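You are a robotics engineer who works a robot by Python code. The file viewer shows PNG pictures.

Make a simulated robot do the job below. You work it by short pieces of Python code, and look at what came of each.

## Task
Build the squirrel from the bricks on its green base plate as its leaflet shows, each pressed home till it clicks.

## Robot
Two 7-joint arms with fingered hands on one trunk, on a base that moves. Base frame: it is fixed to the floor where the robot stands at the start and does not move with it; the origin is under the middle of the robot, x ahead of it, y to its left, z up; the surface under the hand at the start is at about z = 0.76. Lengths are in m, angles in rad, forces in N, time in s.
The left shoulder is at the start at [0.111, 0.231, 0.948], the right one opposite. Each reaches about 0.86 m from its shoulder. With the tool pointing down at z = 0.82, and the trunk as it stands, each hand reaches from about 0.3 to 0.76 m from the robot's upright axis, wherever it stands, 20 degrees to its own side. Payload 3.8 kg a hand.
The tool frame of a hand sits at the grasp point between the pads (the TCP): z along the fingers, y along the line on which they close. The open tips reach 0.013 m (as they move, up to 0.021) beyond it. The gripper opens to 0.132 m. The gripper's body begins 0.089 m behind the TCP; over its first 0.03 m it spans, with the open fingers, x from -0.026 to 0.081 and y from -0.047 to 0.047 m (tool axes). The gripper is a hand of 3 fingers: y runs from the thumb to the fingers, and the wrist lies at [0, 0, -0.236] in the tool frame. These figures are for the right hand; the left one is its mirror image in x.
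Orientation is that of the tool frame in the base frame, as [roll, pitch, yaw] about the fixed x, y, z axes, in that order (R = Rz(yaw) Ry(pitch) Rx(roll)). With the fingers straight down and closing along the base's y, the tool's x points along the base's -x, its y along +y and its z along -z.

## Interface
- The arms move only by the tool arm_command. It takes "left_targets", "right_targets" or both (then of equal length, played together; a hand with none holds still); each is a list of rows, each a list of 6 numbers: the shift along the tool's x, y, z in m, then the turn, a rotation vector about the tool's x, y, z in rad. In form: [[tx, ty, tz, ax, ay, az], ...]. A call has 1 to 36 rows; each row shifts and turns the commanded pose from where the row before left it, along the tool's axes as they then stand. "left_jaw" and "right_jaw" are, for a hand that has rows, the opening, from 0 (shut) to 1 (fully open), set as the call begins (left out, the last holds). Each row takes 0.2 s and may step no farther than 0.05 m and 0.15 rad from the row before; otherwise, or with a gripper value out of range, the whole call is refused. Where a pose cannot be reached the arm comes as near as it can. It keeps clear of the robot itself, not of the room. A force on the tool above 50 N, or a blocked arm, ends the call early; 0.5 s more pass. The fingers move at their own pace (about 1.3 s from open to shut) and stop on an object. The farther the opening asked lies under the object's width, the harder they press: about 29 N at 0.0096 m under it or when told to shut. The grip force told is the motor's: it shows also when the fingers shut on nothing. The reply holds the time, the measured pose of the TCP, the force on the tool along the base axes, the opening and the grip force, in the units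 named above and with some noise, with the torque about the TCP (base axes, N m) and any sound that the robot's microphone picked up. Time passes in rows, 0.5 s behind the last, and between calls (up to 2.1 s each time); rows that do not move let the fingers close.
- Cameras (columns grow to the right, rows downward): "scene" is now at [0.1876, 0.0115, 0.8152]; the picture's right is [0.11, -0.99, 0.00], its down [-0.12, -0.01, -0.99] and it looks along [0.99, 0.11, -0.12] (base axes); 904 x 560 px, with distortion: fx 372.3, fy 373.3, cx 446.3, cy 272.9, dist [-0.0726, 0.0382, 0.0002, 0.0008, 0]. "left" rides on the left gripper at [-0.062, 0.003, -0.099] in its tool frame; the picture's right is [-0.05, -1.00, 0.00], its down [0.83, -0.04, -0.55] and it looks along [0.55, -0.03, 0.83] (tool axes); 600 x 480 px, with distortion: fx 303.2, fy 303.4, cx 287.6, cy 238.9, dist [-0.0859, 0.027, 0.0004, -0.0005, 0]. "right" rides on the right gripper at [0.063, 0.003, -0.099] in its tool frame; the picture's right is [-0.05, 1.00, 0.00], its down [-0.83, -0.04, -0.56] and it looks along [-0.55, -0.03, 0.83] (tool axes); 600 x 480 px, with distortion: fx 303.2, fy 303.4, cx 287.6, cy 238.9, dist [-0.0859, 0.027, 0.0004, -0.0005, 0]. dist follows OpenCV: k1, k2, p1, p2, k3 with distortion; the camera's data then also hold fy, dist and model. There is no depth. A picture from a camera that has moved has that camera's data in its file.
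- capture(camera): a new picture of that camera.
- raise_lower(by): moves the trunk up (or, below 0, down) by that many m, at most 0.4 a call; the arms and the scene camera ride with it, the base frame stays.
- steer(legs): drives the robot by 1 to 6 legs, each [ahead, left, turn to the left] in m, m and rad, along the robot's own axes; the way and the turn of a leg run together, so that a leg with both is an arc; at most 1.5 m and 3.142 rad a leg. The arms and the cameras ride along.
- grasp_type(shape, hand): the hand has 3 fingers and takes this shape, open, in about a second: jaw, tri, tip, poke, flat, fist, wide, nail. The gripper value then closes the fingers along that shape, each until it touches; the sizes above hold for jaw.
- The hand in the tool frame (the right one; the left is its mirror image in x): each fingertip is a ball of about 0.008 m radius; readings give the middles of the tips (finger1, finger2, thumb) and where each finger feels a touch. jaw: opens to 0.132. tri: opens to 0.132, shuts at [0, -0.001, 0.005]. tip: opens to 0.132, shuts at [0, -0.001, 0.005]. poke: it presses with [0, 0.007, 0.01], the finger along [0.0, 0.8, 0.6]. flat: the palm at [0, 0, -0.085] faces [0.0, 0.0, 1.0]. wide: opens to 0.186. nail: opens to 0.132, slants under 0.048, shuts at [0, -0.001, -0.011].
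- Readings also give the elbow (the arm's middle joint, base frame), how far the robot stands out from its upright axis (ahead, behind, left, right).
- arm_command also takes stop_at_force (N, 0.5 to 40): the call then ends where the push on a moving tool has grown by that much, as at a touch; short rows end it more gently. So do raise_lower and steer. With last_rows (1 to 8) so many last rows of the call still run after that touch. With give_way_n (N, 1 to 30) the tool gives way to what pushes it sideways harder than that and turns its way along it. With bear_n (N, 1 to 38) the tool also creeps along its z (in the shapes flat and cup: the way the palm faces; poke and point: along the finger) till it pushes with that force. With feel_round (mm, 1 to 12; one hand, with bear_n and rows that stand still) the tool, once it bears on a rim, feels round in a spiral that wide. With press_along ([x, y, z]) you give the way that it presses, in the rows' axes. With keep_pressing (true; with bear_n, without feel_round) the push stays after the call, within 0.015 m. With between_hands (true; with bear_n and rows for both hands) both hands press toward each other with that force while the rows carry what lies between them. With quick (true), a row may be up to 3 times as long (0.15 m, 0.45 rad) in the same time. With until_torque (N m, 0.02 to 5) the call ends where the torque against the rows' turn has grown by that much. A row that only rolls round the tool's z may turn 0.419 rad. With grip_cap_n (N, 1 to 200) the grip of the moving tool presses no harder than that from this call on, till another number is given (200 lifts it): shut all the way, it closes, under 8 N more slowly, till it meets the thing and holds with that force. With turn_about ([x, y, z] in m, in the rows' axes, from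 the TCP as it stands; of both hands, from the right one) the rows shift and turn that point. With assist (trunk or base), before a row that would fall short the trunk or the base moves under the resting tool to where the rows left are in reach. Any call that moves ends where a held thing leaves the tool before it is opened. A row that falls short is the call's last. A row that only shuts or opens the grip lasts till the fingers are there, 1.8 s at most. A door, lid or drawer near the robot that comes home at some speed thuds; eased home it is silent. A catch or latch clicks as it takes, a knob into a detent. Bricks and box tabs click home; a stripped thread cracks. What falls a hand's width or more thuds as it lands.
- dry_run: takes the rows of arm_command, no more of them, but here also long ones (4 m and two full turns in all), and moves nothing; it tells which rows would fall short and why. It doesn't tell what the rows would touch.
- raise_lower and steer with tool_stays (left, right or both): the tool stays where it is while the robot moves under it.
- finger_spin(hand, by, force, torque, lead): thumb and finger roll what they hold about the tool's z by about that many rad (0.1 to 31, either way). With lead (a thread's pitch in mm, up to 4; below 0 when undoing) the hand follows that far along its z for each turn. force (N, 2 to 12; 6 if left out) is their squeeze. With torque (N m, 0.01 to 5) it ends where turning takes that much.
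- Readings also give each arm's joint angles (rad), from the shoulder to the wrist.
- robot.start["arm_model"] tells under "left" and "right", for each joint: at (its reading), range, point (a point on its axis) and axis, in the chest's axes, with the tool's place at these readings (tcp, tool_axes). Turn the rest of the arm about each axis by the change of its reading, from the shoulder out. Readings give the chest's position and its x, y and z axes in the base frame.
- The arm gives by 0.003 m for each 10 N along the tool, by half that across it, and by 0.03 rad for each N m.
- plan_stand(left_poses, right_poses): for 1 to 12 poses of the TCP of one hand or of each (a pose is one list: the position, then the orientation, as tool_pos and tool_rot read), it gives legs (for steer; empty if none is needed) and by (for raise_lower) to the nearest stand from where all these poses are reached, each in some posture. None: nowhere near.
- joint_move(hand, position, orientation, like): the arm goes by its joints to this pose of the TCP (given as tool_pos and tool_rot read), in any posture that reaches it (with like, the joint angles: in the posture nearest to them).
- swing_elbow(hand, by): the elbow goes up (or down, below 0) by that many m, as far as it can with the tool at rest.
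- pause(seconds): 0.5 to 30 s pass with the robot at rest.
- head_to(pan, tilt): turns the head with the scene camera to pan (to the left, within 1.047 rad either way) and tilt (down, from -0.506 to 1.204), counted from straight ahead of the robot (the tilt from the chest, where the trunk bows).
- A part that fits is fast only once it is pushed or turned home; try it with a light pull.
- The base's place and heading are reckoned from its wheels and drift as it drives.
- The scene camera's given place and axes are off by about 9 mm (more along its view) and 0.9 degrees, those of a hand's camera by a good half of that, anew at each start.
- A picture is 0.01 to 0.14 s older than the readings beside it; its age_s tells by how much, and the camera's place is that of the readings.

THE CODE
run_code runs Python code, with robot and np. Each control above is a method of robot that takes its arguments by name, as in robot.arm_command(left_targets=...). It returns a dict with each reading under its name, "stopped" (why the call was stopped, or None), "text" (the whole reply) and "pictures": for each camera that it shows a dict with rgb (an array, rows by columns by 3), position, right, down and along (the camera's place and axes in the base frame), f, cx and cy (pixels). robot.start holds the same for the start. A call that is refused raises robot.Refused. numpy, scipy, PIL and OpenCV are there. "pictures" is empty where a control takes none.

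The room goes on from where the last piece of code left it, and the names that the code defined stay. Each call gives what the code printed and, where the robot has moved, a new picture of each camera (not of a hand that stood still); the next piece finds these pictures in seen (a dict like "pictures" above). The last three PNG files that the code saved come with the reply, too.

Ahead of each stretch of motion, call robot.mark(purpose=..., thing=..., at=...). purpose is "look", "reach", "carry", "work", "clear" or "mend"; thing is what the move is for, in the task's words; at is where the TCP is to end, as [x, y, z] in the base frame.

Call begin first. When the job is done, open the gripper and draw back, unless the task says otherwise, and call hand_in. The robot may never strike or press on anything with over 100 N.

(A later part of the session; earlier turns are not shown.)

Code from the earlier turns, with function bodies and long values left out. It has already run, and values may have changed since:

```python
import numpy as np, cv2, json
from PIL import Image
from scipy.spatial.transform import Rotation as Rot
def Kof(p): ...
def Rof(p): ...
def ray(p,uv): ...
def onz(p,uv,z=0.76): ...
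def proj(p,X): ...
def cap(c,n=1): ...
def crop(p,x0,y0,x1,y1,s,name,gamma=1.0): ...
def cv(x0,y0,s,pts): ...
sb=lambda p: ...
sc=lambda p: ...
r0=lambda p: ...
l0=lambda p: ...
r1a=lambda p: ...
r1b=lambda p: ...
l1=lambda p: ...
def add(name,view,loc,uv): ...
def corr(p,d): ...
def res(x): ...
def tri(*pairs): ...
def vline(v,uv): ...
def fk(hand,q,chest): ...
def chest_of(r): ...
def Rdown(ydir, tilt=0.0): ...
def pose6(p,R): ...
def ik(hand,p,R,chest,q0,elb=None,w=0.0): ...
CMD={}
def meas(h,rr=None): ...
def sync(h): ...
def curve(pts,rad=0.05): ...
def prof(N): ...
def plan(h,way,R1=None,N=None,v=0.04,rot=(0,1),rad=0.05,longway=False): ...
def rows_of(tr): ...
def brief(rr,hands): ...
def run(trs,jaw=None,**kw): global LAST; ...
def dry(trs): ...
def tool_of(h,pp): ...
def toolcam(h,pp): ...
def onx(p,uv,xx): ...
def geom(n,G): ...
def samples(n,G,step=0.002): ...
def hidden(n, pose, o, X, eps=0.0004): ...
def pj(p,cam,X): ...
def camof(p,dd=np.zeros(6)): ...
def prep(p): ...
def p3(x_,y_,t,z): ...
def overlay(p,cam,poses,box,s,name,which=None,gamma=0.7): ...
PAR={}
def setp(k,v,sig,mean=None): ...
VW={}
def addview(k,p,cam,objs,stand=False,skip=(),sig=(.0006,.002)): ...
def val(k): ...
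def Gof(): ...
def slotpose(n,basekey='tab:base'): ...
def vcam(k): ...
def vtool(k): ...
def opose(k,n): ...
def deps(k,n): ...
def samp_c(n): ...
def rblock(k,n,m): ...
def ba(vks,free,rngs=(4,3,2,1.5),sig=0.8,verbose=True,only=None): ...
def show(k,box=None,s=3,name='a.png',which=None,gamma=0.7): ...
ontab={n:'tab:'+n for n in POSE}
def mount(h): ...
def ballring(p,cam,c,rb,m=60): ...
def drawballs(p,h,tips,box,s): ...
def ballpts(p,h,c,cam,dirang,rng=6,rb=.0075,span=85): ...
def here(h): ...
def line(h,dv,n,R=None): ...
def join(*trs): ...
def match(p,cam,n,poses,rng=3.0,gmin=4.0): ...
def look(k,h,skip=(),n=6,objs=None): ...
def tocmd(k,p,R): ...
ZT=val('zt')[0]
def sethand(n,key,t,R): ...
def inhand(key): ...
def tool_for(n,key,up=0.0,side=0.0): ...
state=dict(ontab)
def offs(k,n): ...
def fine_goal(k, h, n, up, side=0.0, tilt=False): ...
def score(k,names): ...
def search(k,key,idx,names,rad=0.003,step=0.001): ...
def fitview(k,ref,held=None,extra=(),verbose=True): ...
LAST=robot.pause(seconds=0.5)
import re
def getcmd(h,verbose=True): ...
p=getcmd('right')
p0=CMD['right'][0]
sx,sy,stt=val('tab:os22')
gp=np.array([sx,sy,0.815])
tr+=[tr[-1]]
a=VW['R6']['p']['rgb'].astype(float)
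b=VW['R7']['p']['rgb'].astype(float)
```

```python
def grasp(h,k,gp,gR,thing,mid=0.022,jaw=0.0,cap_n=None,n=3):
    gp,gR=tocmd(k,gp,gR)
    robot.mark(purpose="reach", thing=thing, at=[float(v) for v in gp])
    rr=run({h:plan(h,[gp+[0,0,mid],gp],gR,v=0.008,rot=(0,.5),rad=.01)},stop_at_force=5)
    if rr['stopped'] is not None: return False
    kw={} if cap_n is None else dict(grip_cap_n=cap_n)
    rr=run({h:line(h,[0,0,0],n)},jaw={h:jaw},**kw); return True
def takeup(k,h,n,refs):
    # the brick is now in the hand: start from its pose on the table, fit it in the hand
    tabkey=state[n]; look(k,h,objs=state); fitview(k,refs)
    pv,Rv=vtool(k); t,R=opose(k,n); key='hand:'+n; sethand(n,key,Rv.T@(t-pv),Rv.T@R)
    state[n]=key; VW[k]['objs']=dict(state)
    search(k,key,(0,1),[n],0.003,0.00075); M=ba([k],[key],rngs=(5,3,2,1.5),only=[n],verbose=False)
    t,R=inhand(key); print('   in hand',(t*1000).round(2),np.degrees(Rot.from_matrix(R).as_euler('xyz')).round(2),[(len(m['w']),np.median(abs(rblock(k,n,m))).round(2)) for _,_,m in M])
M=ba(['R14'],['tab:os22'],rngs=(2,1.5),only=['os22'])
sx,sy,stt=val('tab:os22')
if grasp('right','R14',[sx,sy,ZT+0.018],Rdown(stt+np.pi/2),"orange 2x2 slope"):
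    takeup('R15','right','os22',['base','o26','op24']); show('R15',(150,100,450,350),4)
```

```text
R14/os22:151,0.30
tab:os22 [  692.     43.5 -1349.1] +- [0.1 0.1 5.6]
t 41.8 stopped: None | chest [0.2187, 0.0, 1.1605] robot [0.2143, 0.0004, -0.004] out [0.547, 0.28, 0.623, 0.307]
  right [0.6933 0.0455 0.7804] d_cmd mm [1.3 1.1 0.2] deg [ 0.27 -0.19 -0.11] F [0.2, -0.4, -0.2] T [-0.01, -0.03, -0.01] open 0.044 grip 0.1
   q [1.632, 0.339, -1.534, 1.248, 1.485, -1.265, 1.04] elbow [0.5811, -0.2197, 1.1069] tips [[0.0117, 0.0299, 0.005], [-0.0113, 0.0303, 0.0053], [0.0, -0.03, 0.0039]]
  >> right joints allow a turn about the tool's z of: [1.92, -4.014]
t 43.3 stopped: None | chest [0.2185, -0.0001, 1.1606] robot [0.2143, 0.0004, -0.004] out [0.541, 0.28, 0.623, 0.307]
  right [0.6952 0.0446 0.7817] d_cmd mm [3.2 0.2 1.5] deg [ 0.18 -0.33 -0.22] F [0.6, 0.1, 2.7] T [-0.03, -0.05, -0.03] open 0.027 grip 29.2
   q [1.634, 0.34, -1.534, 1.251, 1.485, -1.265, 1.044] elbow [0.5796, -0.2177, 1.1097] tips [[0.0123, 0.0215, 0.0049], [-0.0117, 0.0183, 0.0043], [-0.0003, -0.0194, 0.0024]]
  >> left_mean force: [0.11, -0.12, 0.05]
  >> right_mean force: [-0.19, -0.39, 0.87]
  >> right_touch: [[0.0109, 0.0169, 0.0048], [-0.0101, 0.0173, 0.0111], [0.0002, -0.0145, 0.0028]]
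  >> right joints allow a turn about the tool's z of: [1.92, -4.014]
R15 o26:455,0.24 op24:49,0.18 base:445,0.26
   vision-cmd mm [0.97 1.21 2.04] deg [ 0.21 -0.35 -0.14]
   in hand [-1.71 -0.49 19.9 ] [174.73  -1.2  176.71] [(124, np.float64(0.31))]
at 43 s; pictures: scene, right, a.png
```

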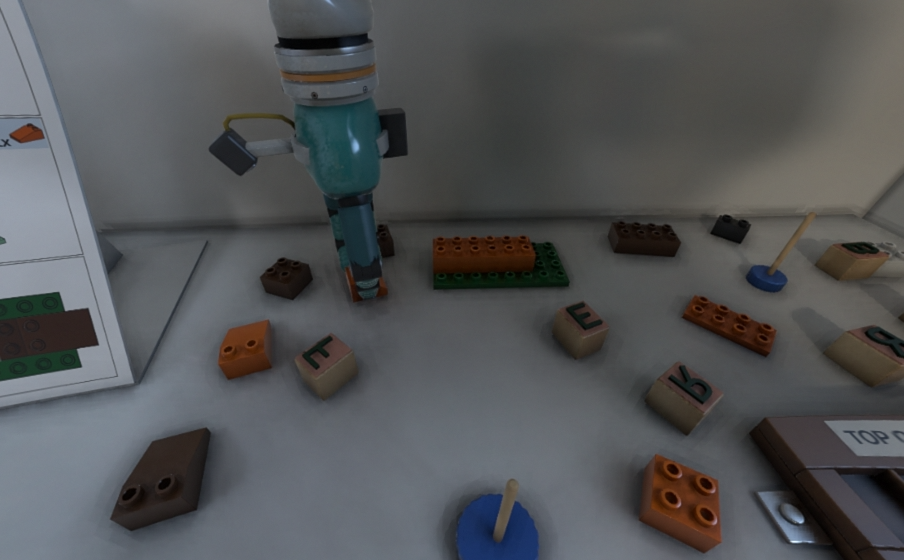

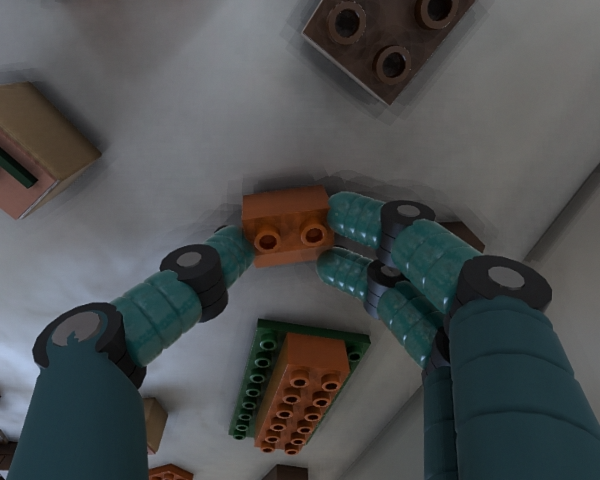

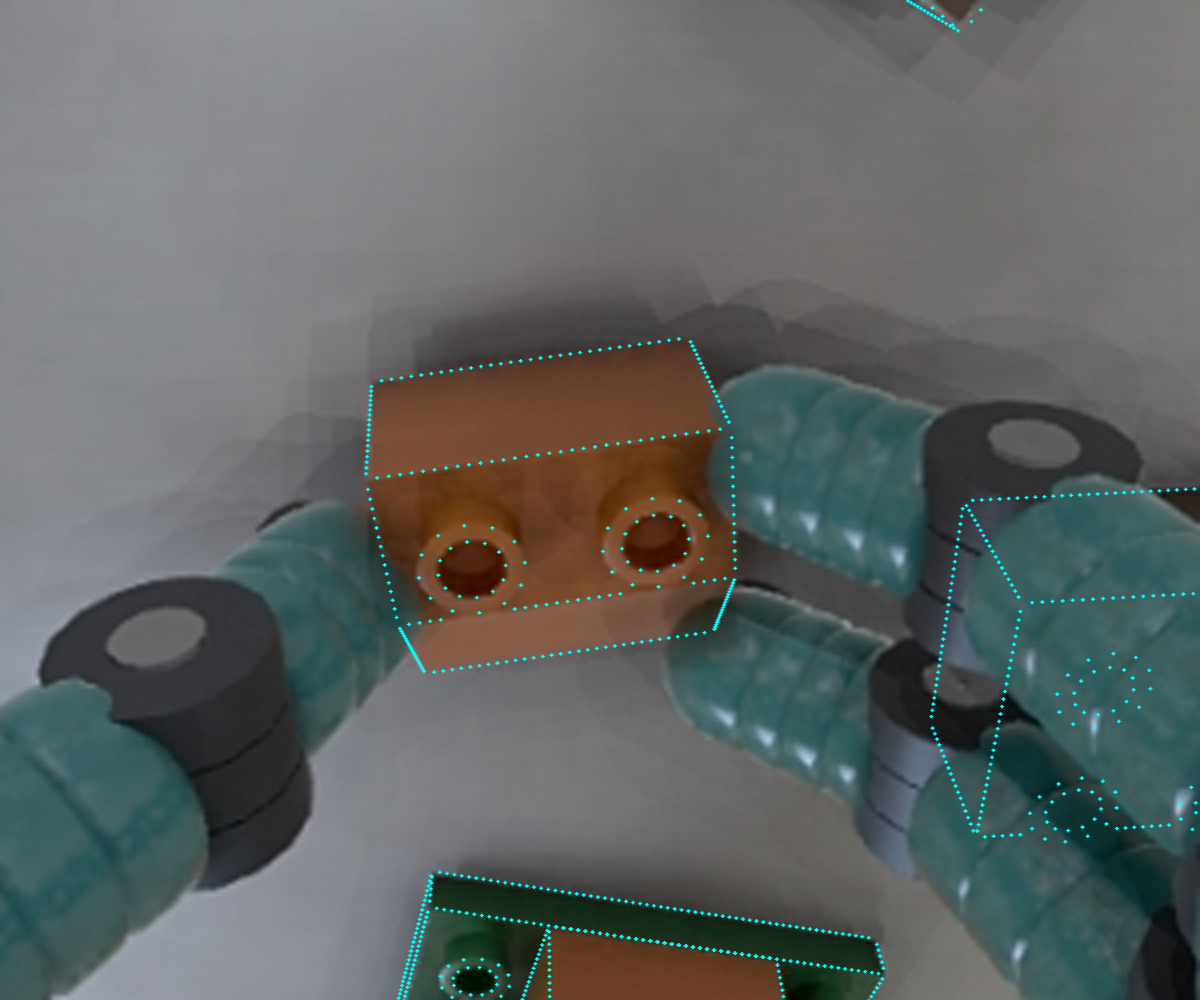

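```python
def carry(h,n,thing,up,side,zt_,k,via=(),v=0.035,rot=(.15,.85),level=False,longway=False,**kw):
    gp,gR=tool_for(n,state[n],up,side)
    if level:
        yd=np.arctan2(gR[1,1],gR[0,1]); gR=Rdown(yd); t,R=slotpose(n); u=p3(*val('tab:base'),0)[1][:,0]; gp=t+[0,0,up]+u*side-gR@inhand(state[n])[0]
    p0=CMD[h][0]
    robot.mark(purpose="carry", thing=thing, at=[float(v) for v in tool_for(n,state[n])[0]])
    way=[[p0[0],p0[1],zt_]]+list(via)+([[gp[0],gp[1],zt_]] if zt_>gp[2]+0.004 else [])+[gp]
    tr=plan(h,way,gR,v=v,rot=rot,rad=0.04,longway=longway); tr+=[tr[-1]]
    print(len(tr),gp,np.degrees(Rot.from_matrix(gR).as_euler('xyz')))
    rr=run({h:tr},**kw); look(k,h,objs=state)
def placed(): return [n for n,key in state.items() if key=='mod:base']+['base']
carry('right','os22',"orange 2x2 slope",0.027,-0.003,0.838,'R16')
M=fitview('R16',placed(),'os22'); show('R16',(150,20,450,350),3.5)
```

```text
12 [ 0.7108 -0.1309  0.8143] [174.6736   0.8894  82.878 ]
t 45.7 stopped: None | chest [0.2187, 0.0, 1.1606] robot [0.2143, 0.0004, -0.004] out [0.558, 0.28, 0.623, 0.442]
  right [ 0.7131 -0.1313  0.814 ] d_cmd mm [ 2.3 -0.4 -0.3] deg [ 0.11  0.18 -0.03] F [0.0, 0.3, -0.2] T [-0.02, -0.01, -0.02] open 0.0272 grip 29.2
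   q [1.607, 0.843, -1.56, 1.667, 1.414, -1.216, 1.326] elbow [0.557, -0.3736, 1.1528] tips [[0.0123, 0.0215, 0.0049], [-0.0119, 0.0182, 0.0045], [0.0003, -0.0198, 0.0018]]
  >> right_touch: [[0.0113, 0.0171, 0.0056], [-0.0093, 0.0168, 0.0123], [0.0, -0.0136, 0.004]]
  >> right joints allow a turn about the tool's z of: [1.745, -4.363]
R16 o26:256,0.26 os22:120,0.24 base:345,0.36
   vision-cmd mm [1.36 0.85 0.56] deg [ 0.09  0.13 -0.03]
   in hand [-1.26 -0.45 19.91] [173.25  -3.34 176.86]
R16 os22 off (u,v,z) mm [-1.58 -1.32 27.54] deg [ 1.61 -2.23  0.05]
at 46 s; pictures: scene, right, a.png
```

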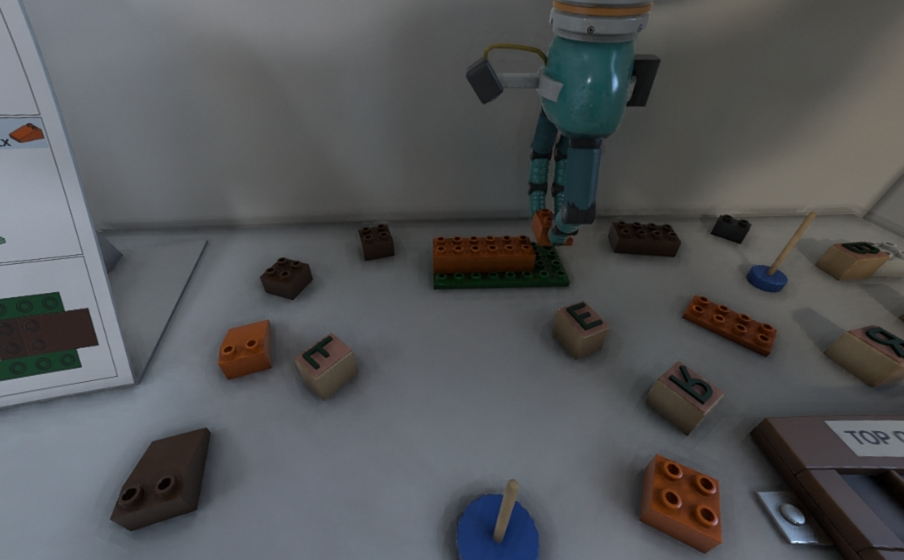

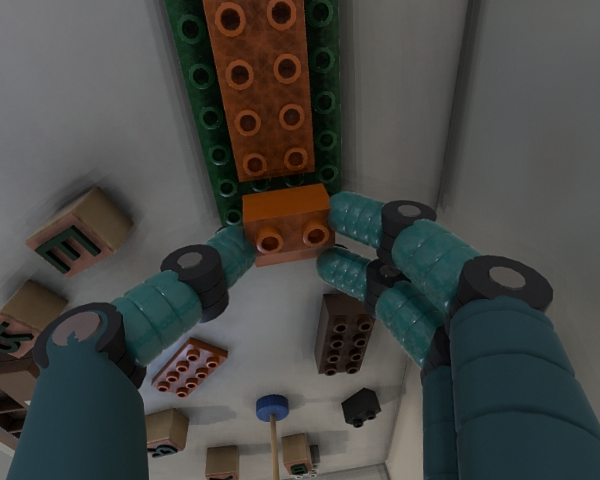

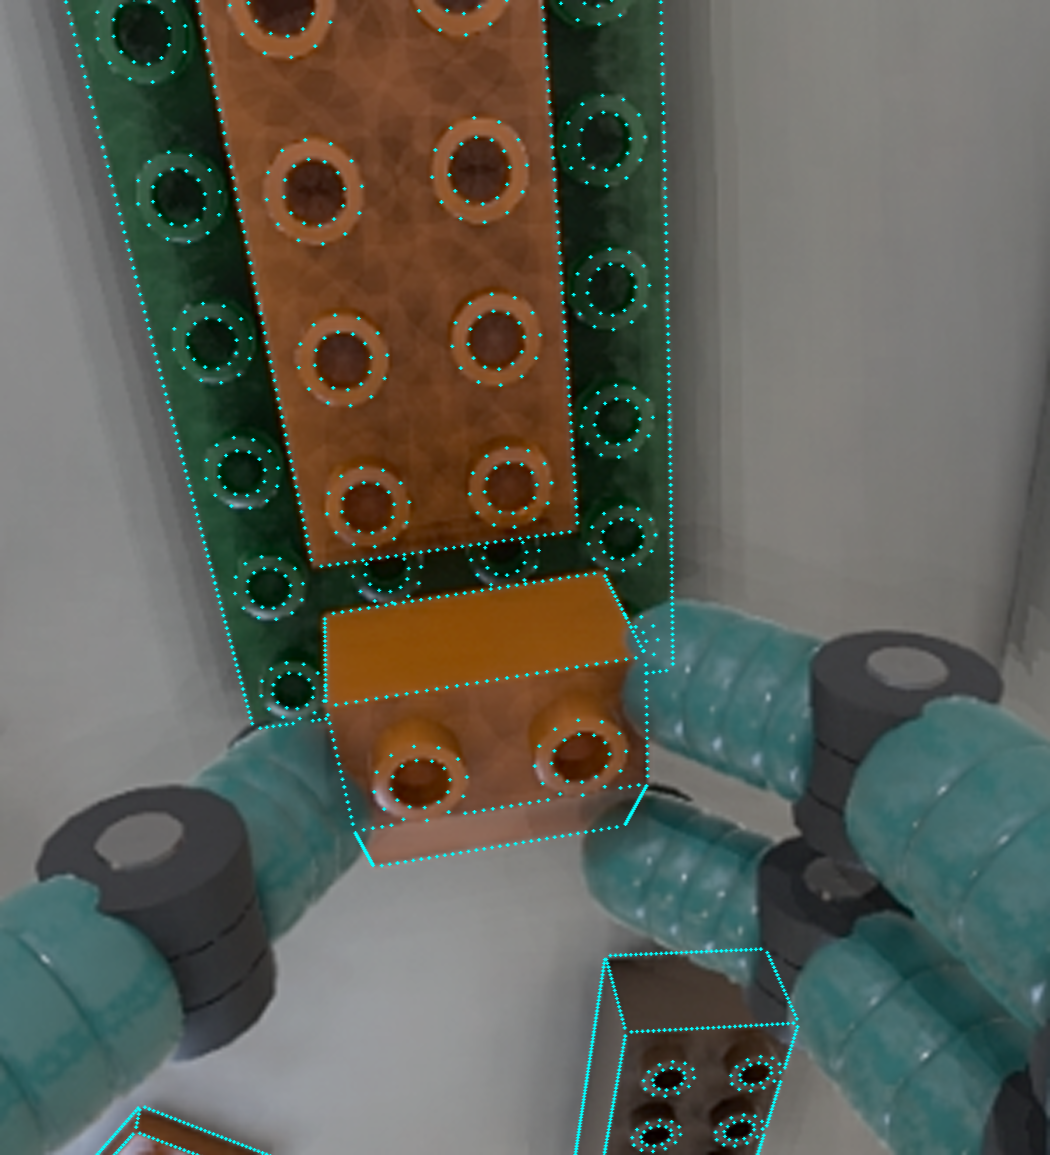

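```python
def goal_from(k,h,n,up,side=0.0,tilt=True,trust=0.5):
    # like fine_goal, but takes only part of the arm's present tracking error as lasting
    gp,gR=fine_goal(k,h,n,up,side,tilt); pv,Rv=vtool(k)
    return gp+(1-trust)*(pv-VW[k]['cmd'][0]),gR
gp,gR=goal_from('R16','right','os22',0.0065,-0.0018)
tr=plan('right',[gp+[0,0,0.017],gp],gR,N=4,rot=(0,.3),rad=0.004); tr+=[tr[-1]]
rr=run({'right':tr},stop_at_force=4)
look('R17','right',objs=state)
M=fitview('R17',placed(),'os22'); show('R17',(150,20,450,350),3.5)
```

```text
t 47.1 stopped: None | chest [0.2188, 0.0, 1.1606] robot [0.2143, 0.0004, -0.004] out [0.554, 0.28, 0.623, 0.433]
  right [ 0.7113 -0.13    0.7933] d_cmd mm [ 1.7 -0.2 -0.2] deg [ 0.03 -0.07  0.03] F [0.3, 0.0, 0.8] T [0.05, 0.04, 0.0] open 0.0272 grip 29.2
   q [1.587, 0.806, -1.593, 1.669, 1.328, -1.213, 1.389] elbow [0.5598, -0.3648, 1.1395] tips [[0.0123, 0.0215, 0.0049], [-0.0119, 0.0182, 0.0045], [0.0003, -0.0198, 0.0018]]
  >> right_touch: [[0.0109, 0.0168, 0.0054], [-0.0101, 0.0173, 0.0123], [0.0003, -0.0146, 0.0033]]
  >> right joints allow a turn about the tool's z of: [2.269, -4.363]
R17 o26:240,0.26 os22:96,0.19 base:268,0.31
   vision-cmd mm [0.37 0.3  0.03] deg [ 0.07 -0.17  0.01]
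   in hand [-1.06 -0.51 19.87] [173.12  -3.44 176.95]
R17 os22 off (u,v,z) mm [-1.75  0.25  6.27] deg [-0.18 -0.1  -0.04]
at 47 s; pictures: scene, right, a.png
```

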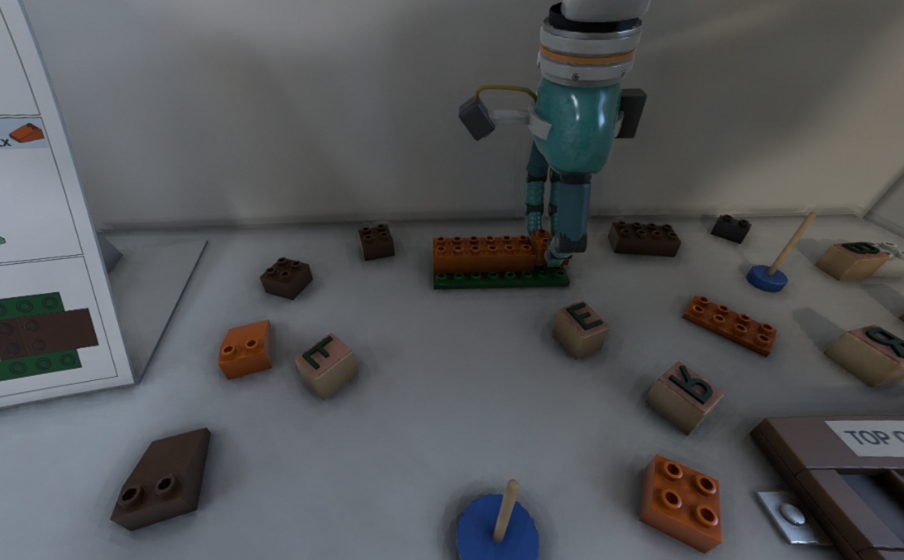

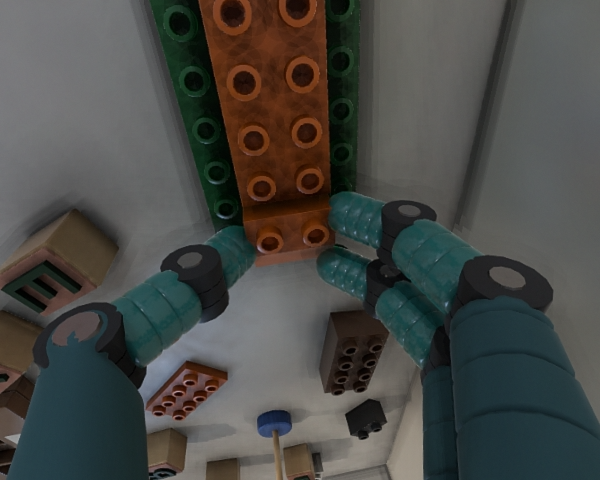

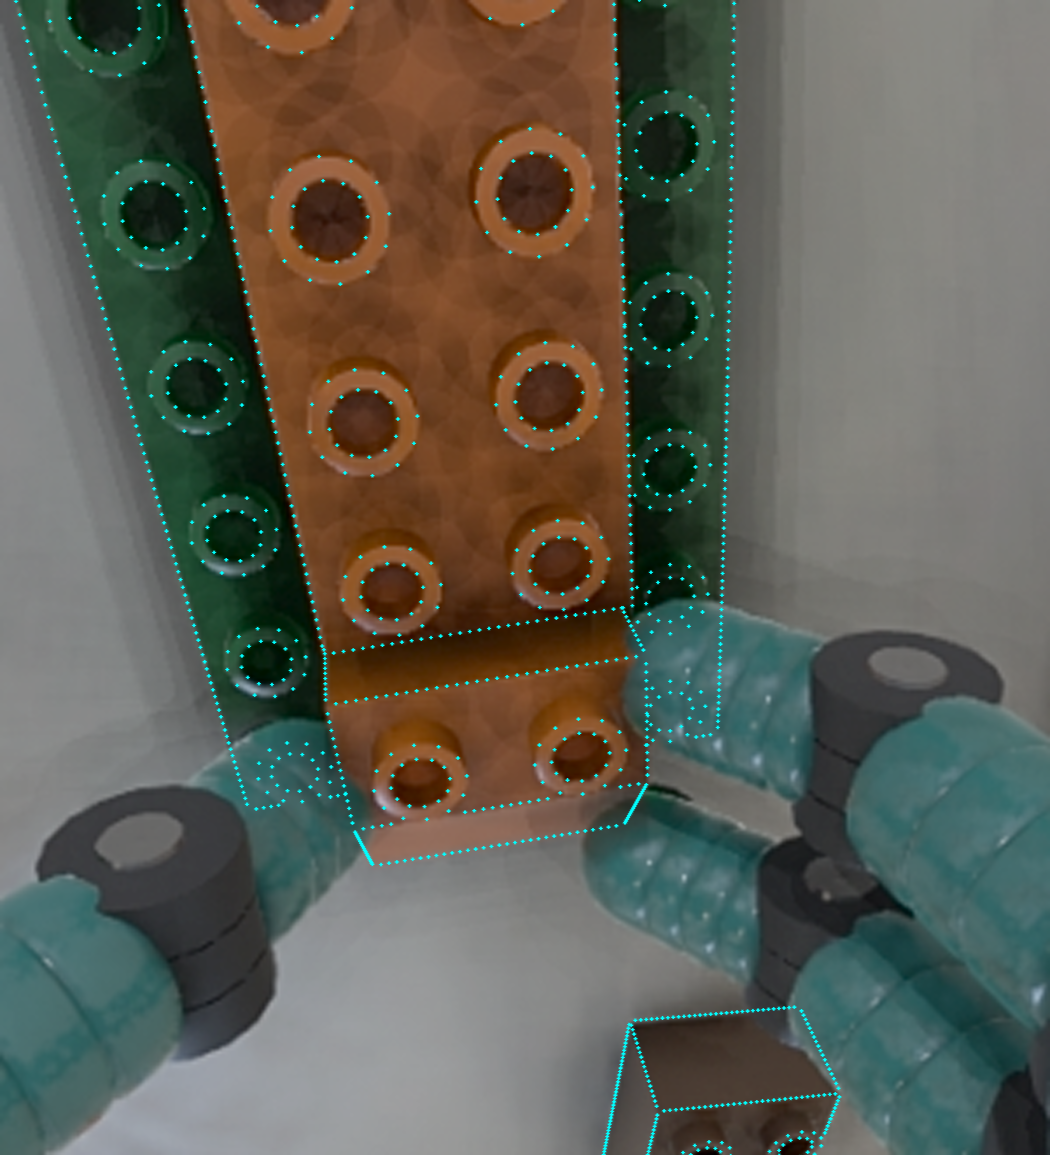

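```python
def press(h,n,k,thing,F,side=0.0,up=0.0048,nrows=6,tilt=True,trust=1.0):
    gp,gR=goal_from(k,h,n,up,side,tilt,trust)
    robot.mark(purpose="work", thing=thing, at=[float(v) for v in gp-[0,0,up]])
    rr=run({h:plan(h,[gp],gR,N=1)})
    rr=run({h:line(h,[0,0,0],nrows)},bear_n=F,press_along=[float(v) for v in gR.T@[0,0,-1.]])
    return 'click' in rr['text']
def check(k,h,n,box=(150,20,450,350)):
    look(k,h,objs=state); VW[k]['cmd']=meas(h); M=fitview(k,placed(),n); show(k,box,3.5)
ok=press('right','os22','R17',"orange 2x2 slope",18,side=-0.0002)
check('R18','right','os22')
```

```text
t 47.7 stopped: None | chest [0.2188, 0.0001, 1.1606] robot [0.2143, 0.0004, -0.004] out [0.555, 0.28, 0.623, 0.432]
  right [ 0.7116 -0.13    0.7918] d_cmd mm [ 1.6 -1.7 -0.2] deg [0.17 0.14 0.08] F [0.8, 0.2, 0.2] T [0.01, 0.0, -0.02] open 0.0265 grip 29.1
   q [1.585, 0.801, -1.59, 1.653, 1.34, -1.215, 1.375] elbow [0.5606, -0.359, 1.1406] tips [[0.012, 0.0213, 0.0052], [-0.0119, 0.0182, 0.0045], [0.0003, -0.0204, 0.003]]
  >> right_touch: [[0.012, 0.0169, 0.0045], [-0.0105, 0.0175, 0.0116], [-0.0004, -0.014, 0.0028]]
  >> right joints allow a turn about the tool's z of: [2.269, -4.363]
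t 49.1 stopped: None | chest [0.2174, -0.0007, 1.1624] robot [0.2142, 0.0004, -0.004] out [0.555, 0.28, 0.623, 0.43]
  right [ 0.7108 -0.1292  0.7861] d_cmd mm [ 0.8 -0.9 -5.9] deg [ 0.19 -0.15  0.04] F [-4.1, -0.4, 18.7] T [-0.06, -0.01, 0.02] open 0.0274 grip 29.5
   q [1.573, 0.791, -1.592, 1.641, 1.323, -1.208, 1.377] elbow [0.56, -0.3577, 1.1309] tips [[0.0125, 0.0225, 0.0051], [-0.0121, 0.0184, 0.0042], [-0.0005, -0.0199, 0.0014]]
  >> left_mean force: [-0.07, 0.17, -0.13]
  >> right_mean force: [-2.51, -1.37, 12.03]
  >> right_touch: [[0.0111, 0.0173, 0.0054], [-0.0102, 0.0171, 0.0123], [0.0009, -0.0147, 0.0043]]
  >> right joints allow a turn about the tool's z of: [2.793, -4.363]
  >> heard: click
R18 o26:241,0.27 os22:99,0.32 base:246,0.39
   vision-cmd mm [-0.27  0.8  -0.04] deg [-0.14  0.03 -0.09]
   in hand [-0.96 -0.62 19.14] [172.74  -3.35 176.61]
R18 os22 off (u,v,z) mm [-0.46  0.04 -0.44] deg [0.45 0.16 0.27]
at 49 s; pictures: scene, right, a.png
```

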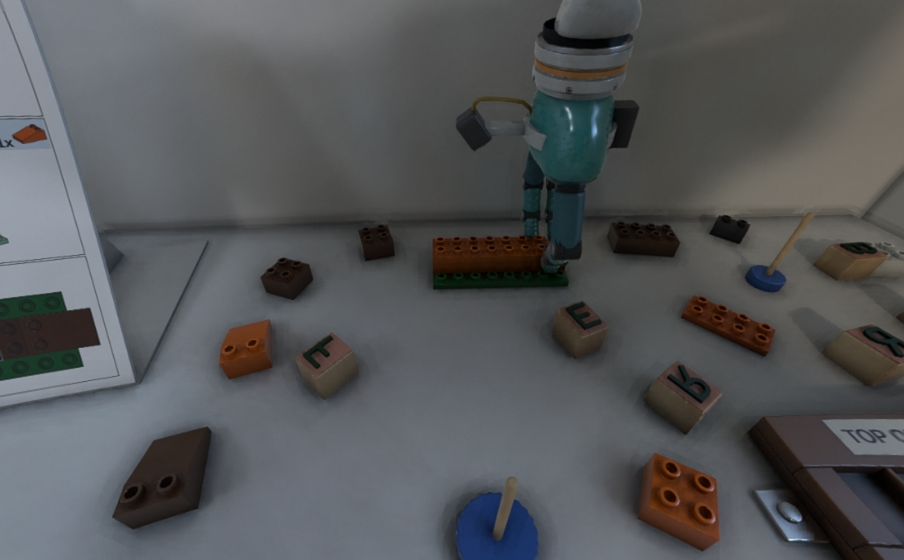

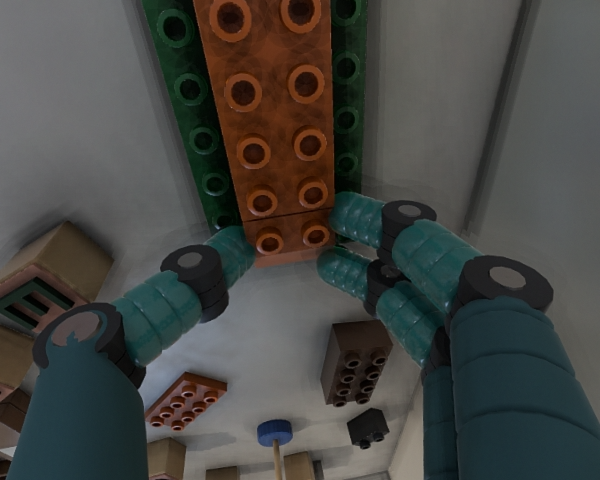

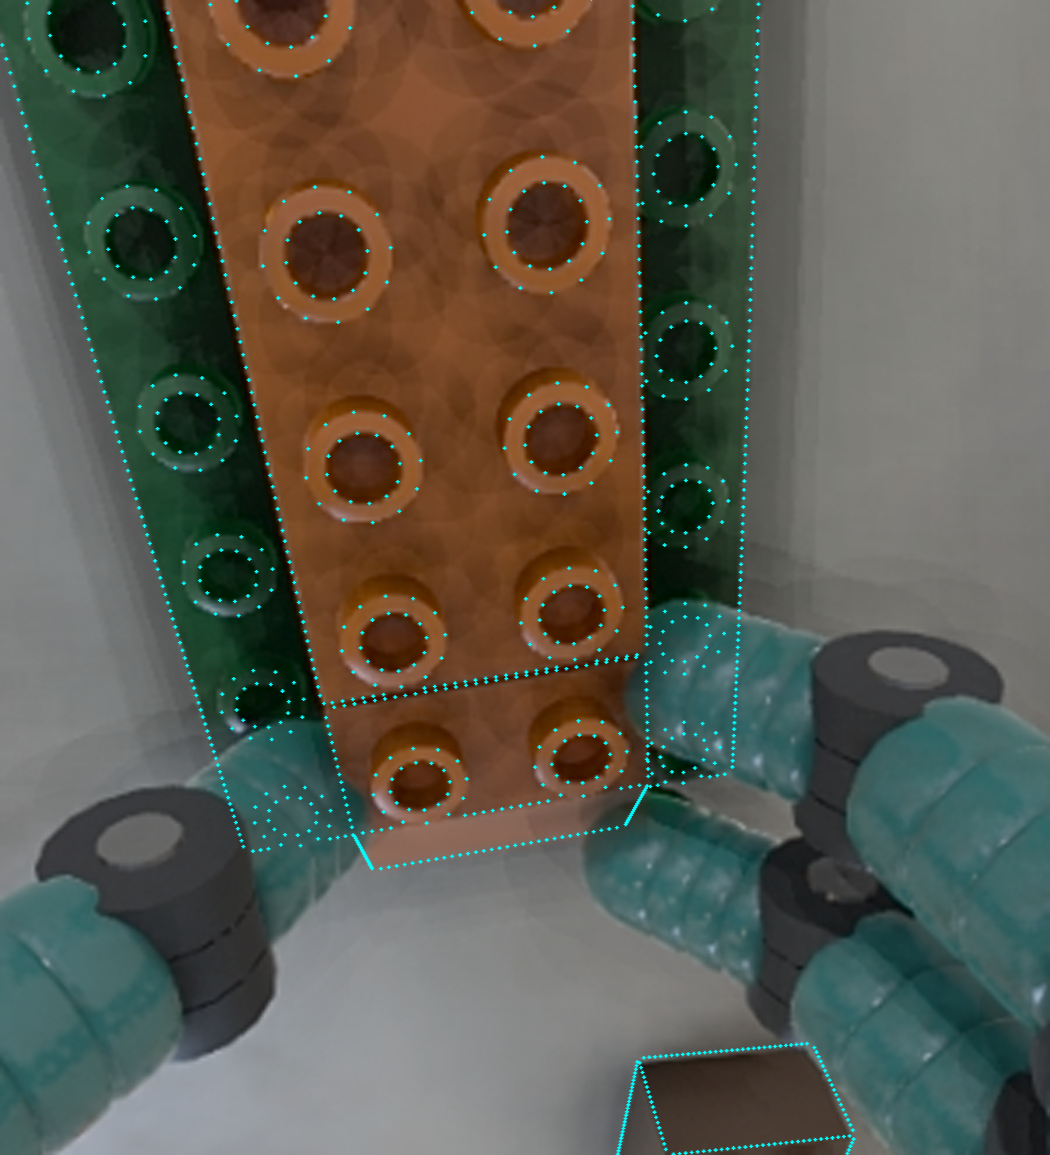

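```python
def vp(k):
    c,R=vcam(k); return dict(VW[k]['p'],position=c,right=R[:,0],down=R[:,1],along=R[:,2])
crop(VW['R3']['p'],300,380,460,480,8,'a.png',0.7); crop(VW['R16']['p'],300,0,600,480,3,'b.png',0.7); crop(VW['S14']['p'],760,150,904,290,8,'c.png',0.7)
```

```text
at 49 s; pictures: a.png, b.png, c.png
```

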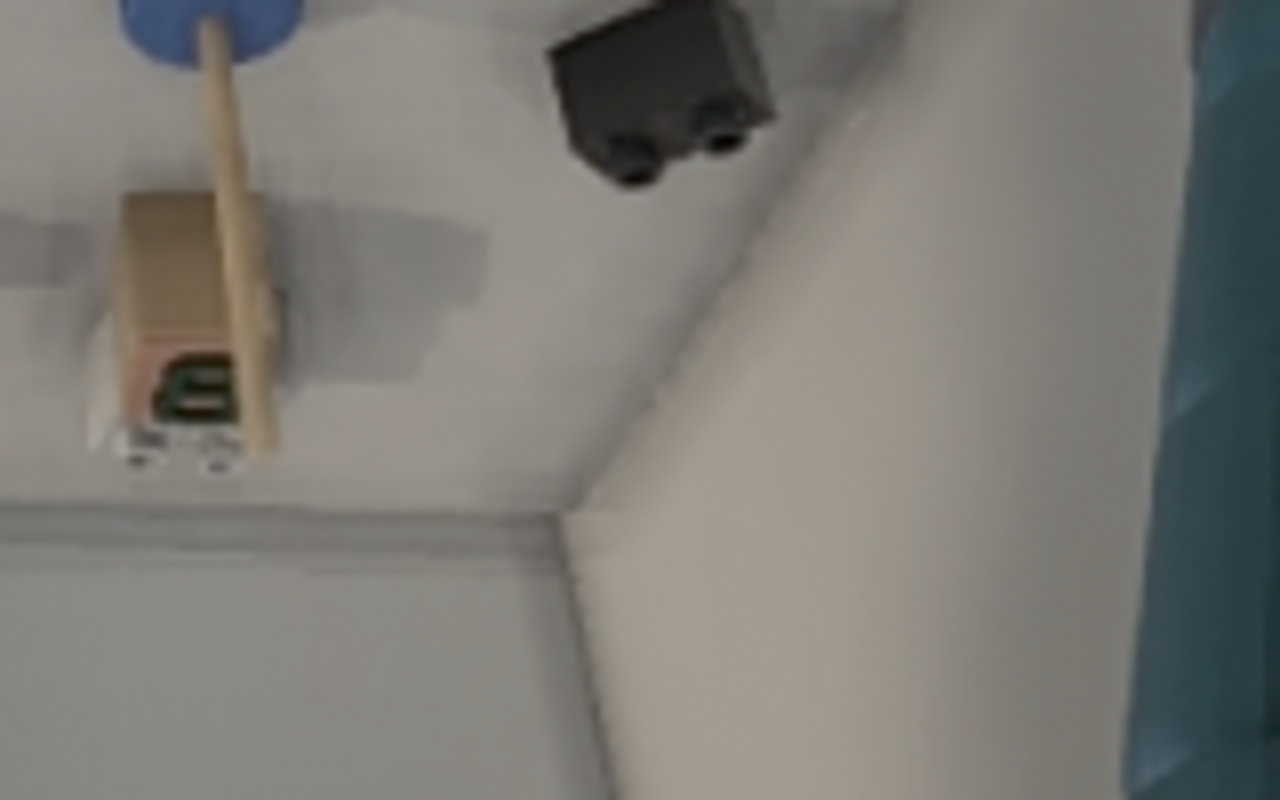

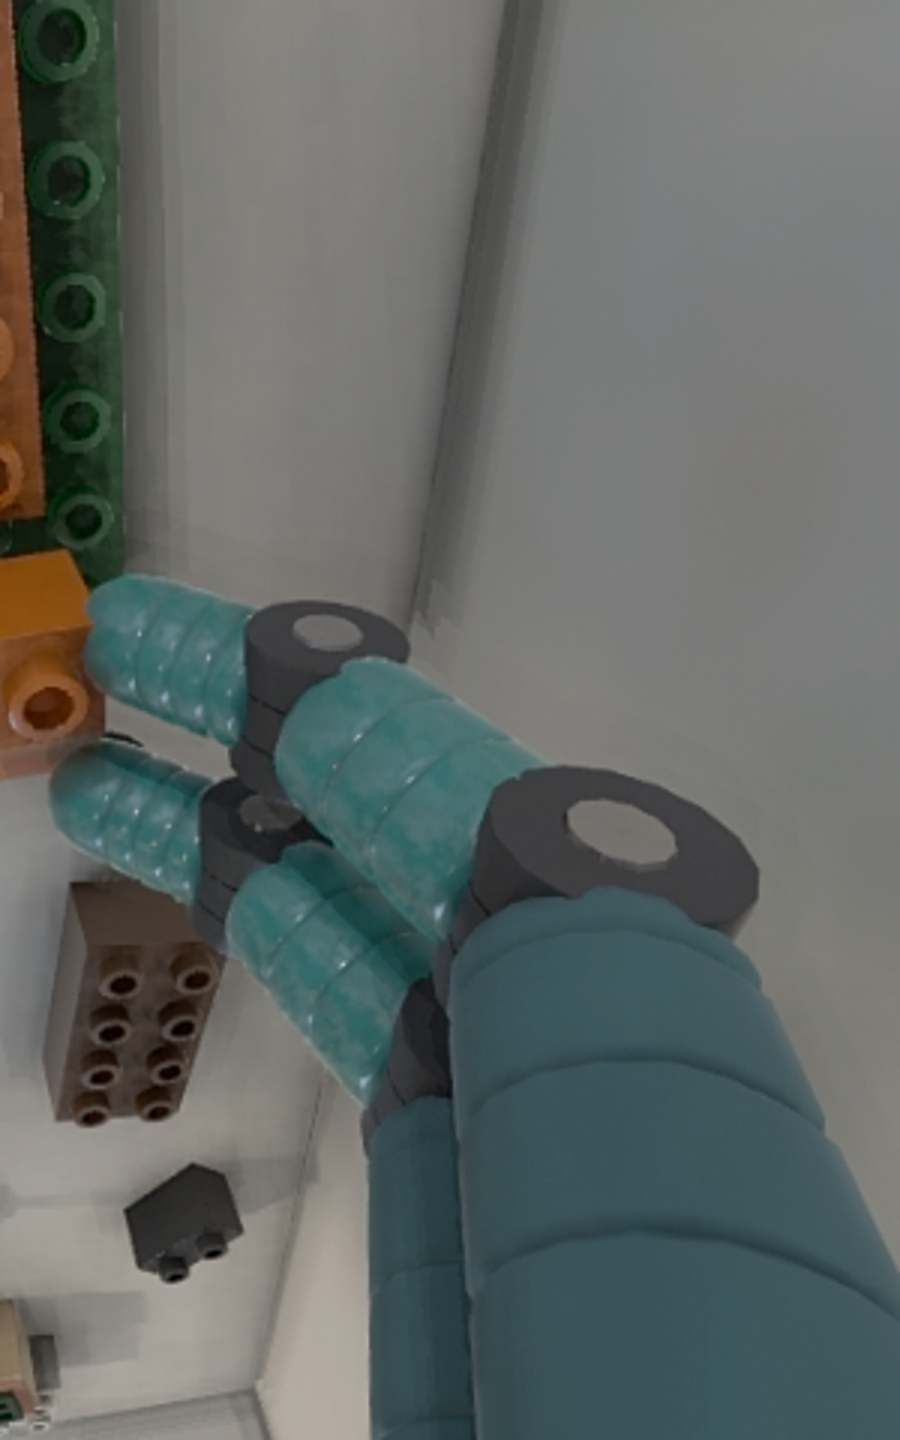

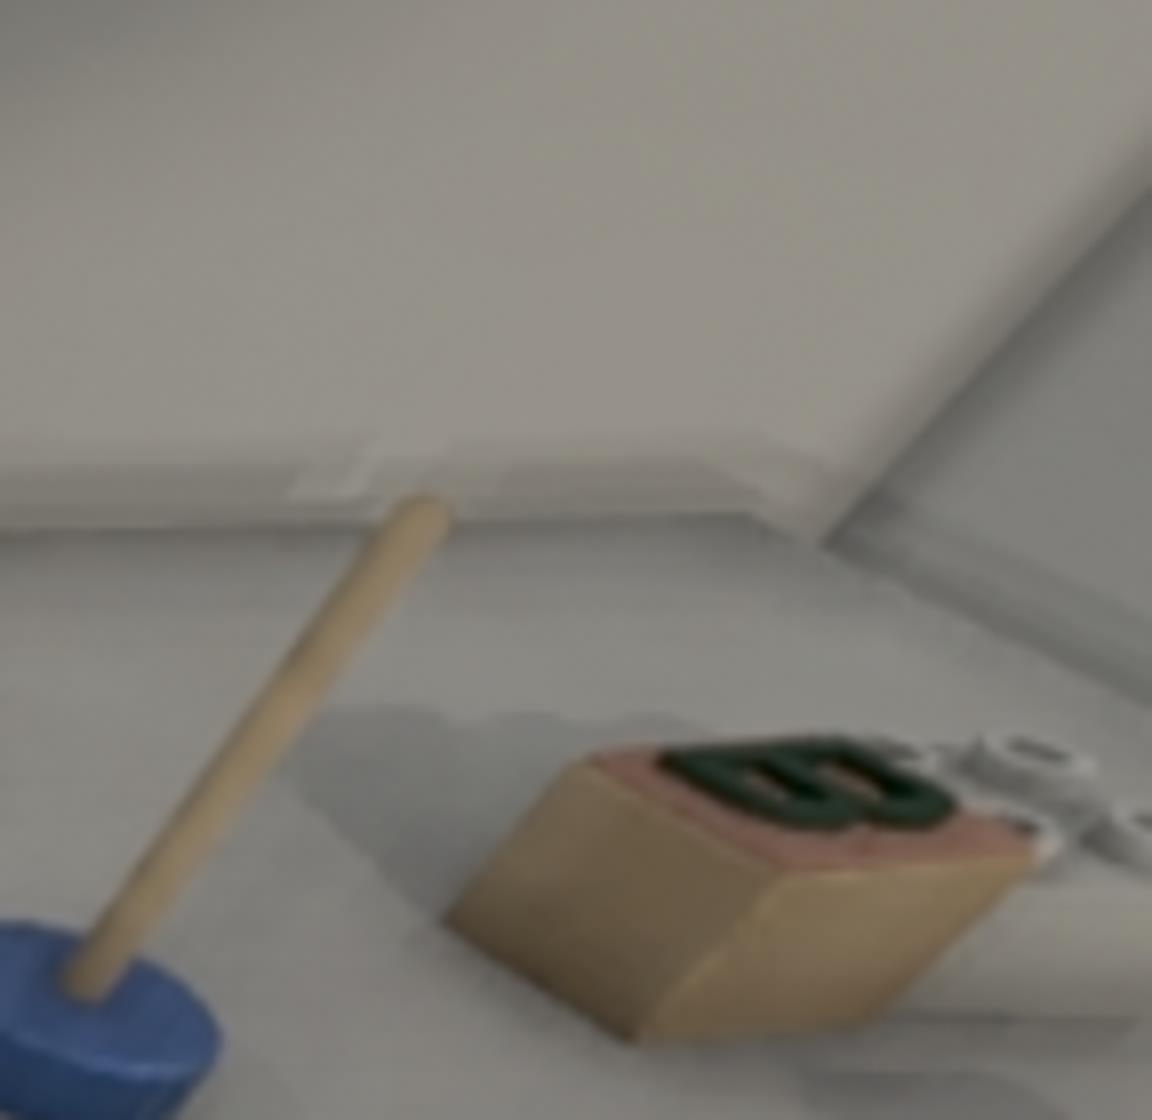

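```python
A=np.zeros((2,2)); b=np.zeros(2)
for k,uv in(('R3',cv(300,380,8,[(565,530),(615,790)])),('R16',cv(300,0,3,[(257,1392),(270,1435)])),('S14',cv(760,150,8,[(828,543),(1140,195)]))):
    p=vp(k); dd=ray(p,uv)[:,:2]; dd/=np.linalg.norm(dd,axis=1)[:,None]; print(k,p['position'][:2],dd.ravel())
    for q in dd: Mx=np.eye(2)-np.outer(q,q); A+=Mx; b+=Mx@p['position'][:2]
print('corner',np.linalg.solve(A,b))
print('table far edge',onz(vp('R16'),cv(300,0,3,[(505,10),(420,600),(322,1100),(262,1385)]),ZT),onz(vp('S14'),cv(760,150,8,[(10,528),(750,515),(1140,700)]),ZT))
```

```text
R3 [0.5933 0.0261] [ 0.2995 -0.9541  0.2987 -0.9543]
R16 [ 0.7145 -0.0655] [ 0.1297 -0.9916  0.1296 -0.9916]
S14 [ 0.4303 -0.0042] [ 0.5243 -0.8515  0.5256 -0.8508]
corner [ 0.7809 -0.5727]
table far edge [[ 0.8045 -0.0651  0.7613]
 [ 0.8009 -0.1568  0.7613]
 [ 0.7918 -0.3215  0.7613]
 [ 0.7809 -0.5497  0.7613]] [[ 0.7846 -0.4333  0.7613]
 [ 0.7766 -0.5493  0.7613]
 [ 0.7237 -0.5484  0.7613]]
at 49 s; pictures: none, as the robot has not moved
```

```python
look('S18','scene',['w22'],objs=state); 
def toolplane(ks,pt,Rt,uv):
    p=vp(ks); o=(p['position']-pt)@Rt; dd=ray(p,uv)@Rt
    return o+dd*(-o[1]/dd[:,1])[:,None]
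print(toolplane('S14',*vtool('R14'),[(408,60),(408,110),(270,15),(376,15),(192,95),(231,127)]))
print(toolplane('S4',*vtool('R4'),[(572,148),(564,208),(407,60),(557,60),(435,10),(568,10),(295,193),(338,229)]))
print(toolplane('S18',*vtool('R18'),[(638,104),(626,148),(535,60),(633,62),(558,15),(640,15)]))
crop(VW['S18']['p'],420,0,700,300,4,'a.png',0.7)
```

```text
[[-0.0493  0.     -0.1343]
 [-0.0474  0.     -0.1029]
 [ 0.0284  0.     -0.1615]
 [-0.0311  0.     -0.1597]
 [ 0.082   0.     -0.1245]
 [ 0.0673  0.     -0.1043]]
[[-0.0496  0.     -0.134 ]
 [-0.0519  0.     -0.1008]
 [ 0.0287  0.     -0.1746]
 [-0.0345  0.     -0.1728]
 [ 0.0174  0.     -0.1907]
 [-0.0359  0.     -0.1904]
 [ 0.0825  0.     -0.1239]
 [ 0.0672  0.     -0.103 ]]
[[-0.0473  0.     -0.1349]
 [-0.0481  0.     -0.1012]
 [ 0.0287  0.     -0.1663]
 [-0.0358  0.     -0.1627]
 [ 0.0174  0.     -0.1912]
 [-0.0323  0.     -0.189 ]]
at 49 s; pictures: a.png
```

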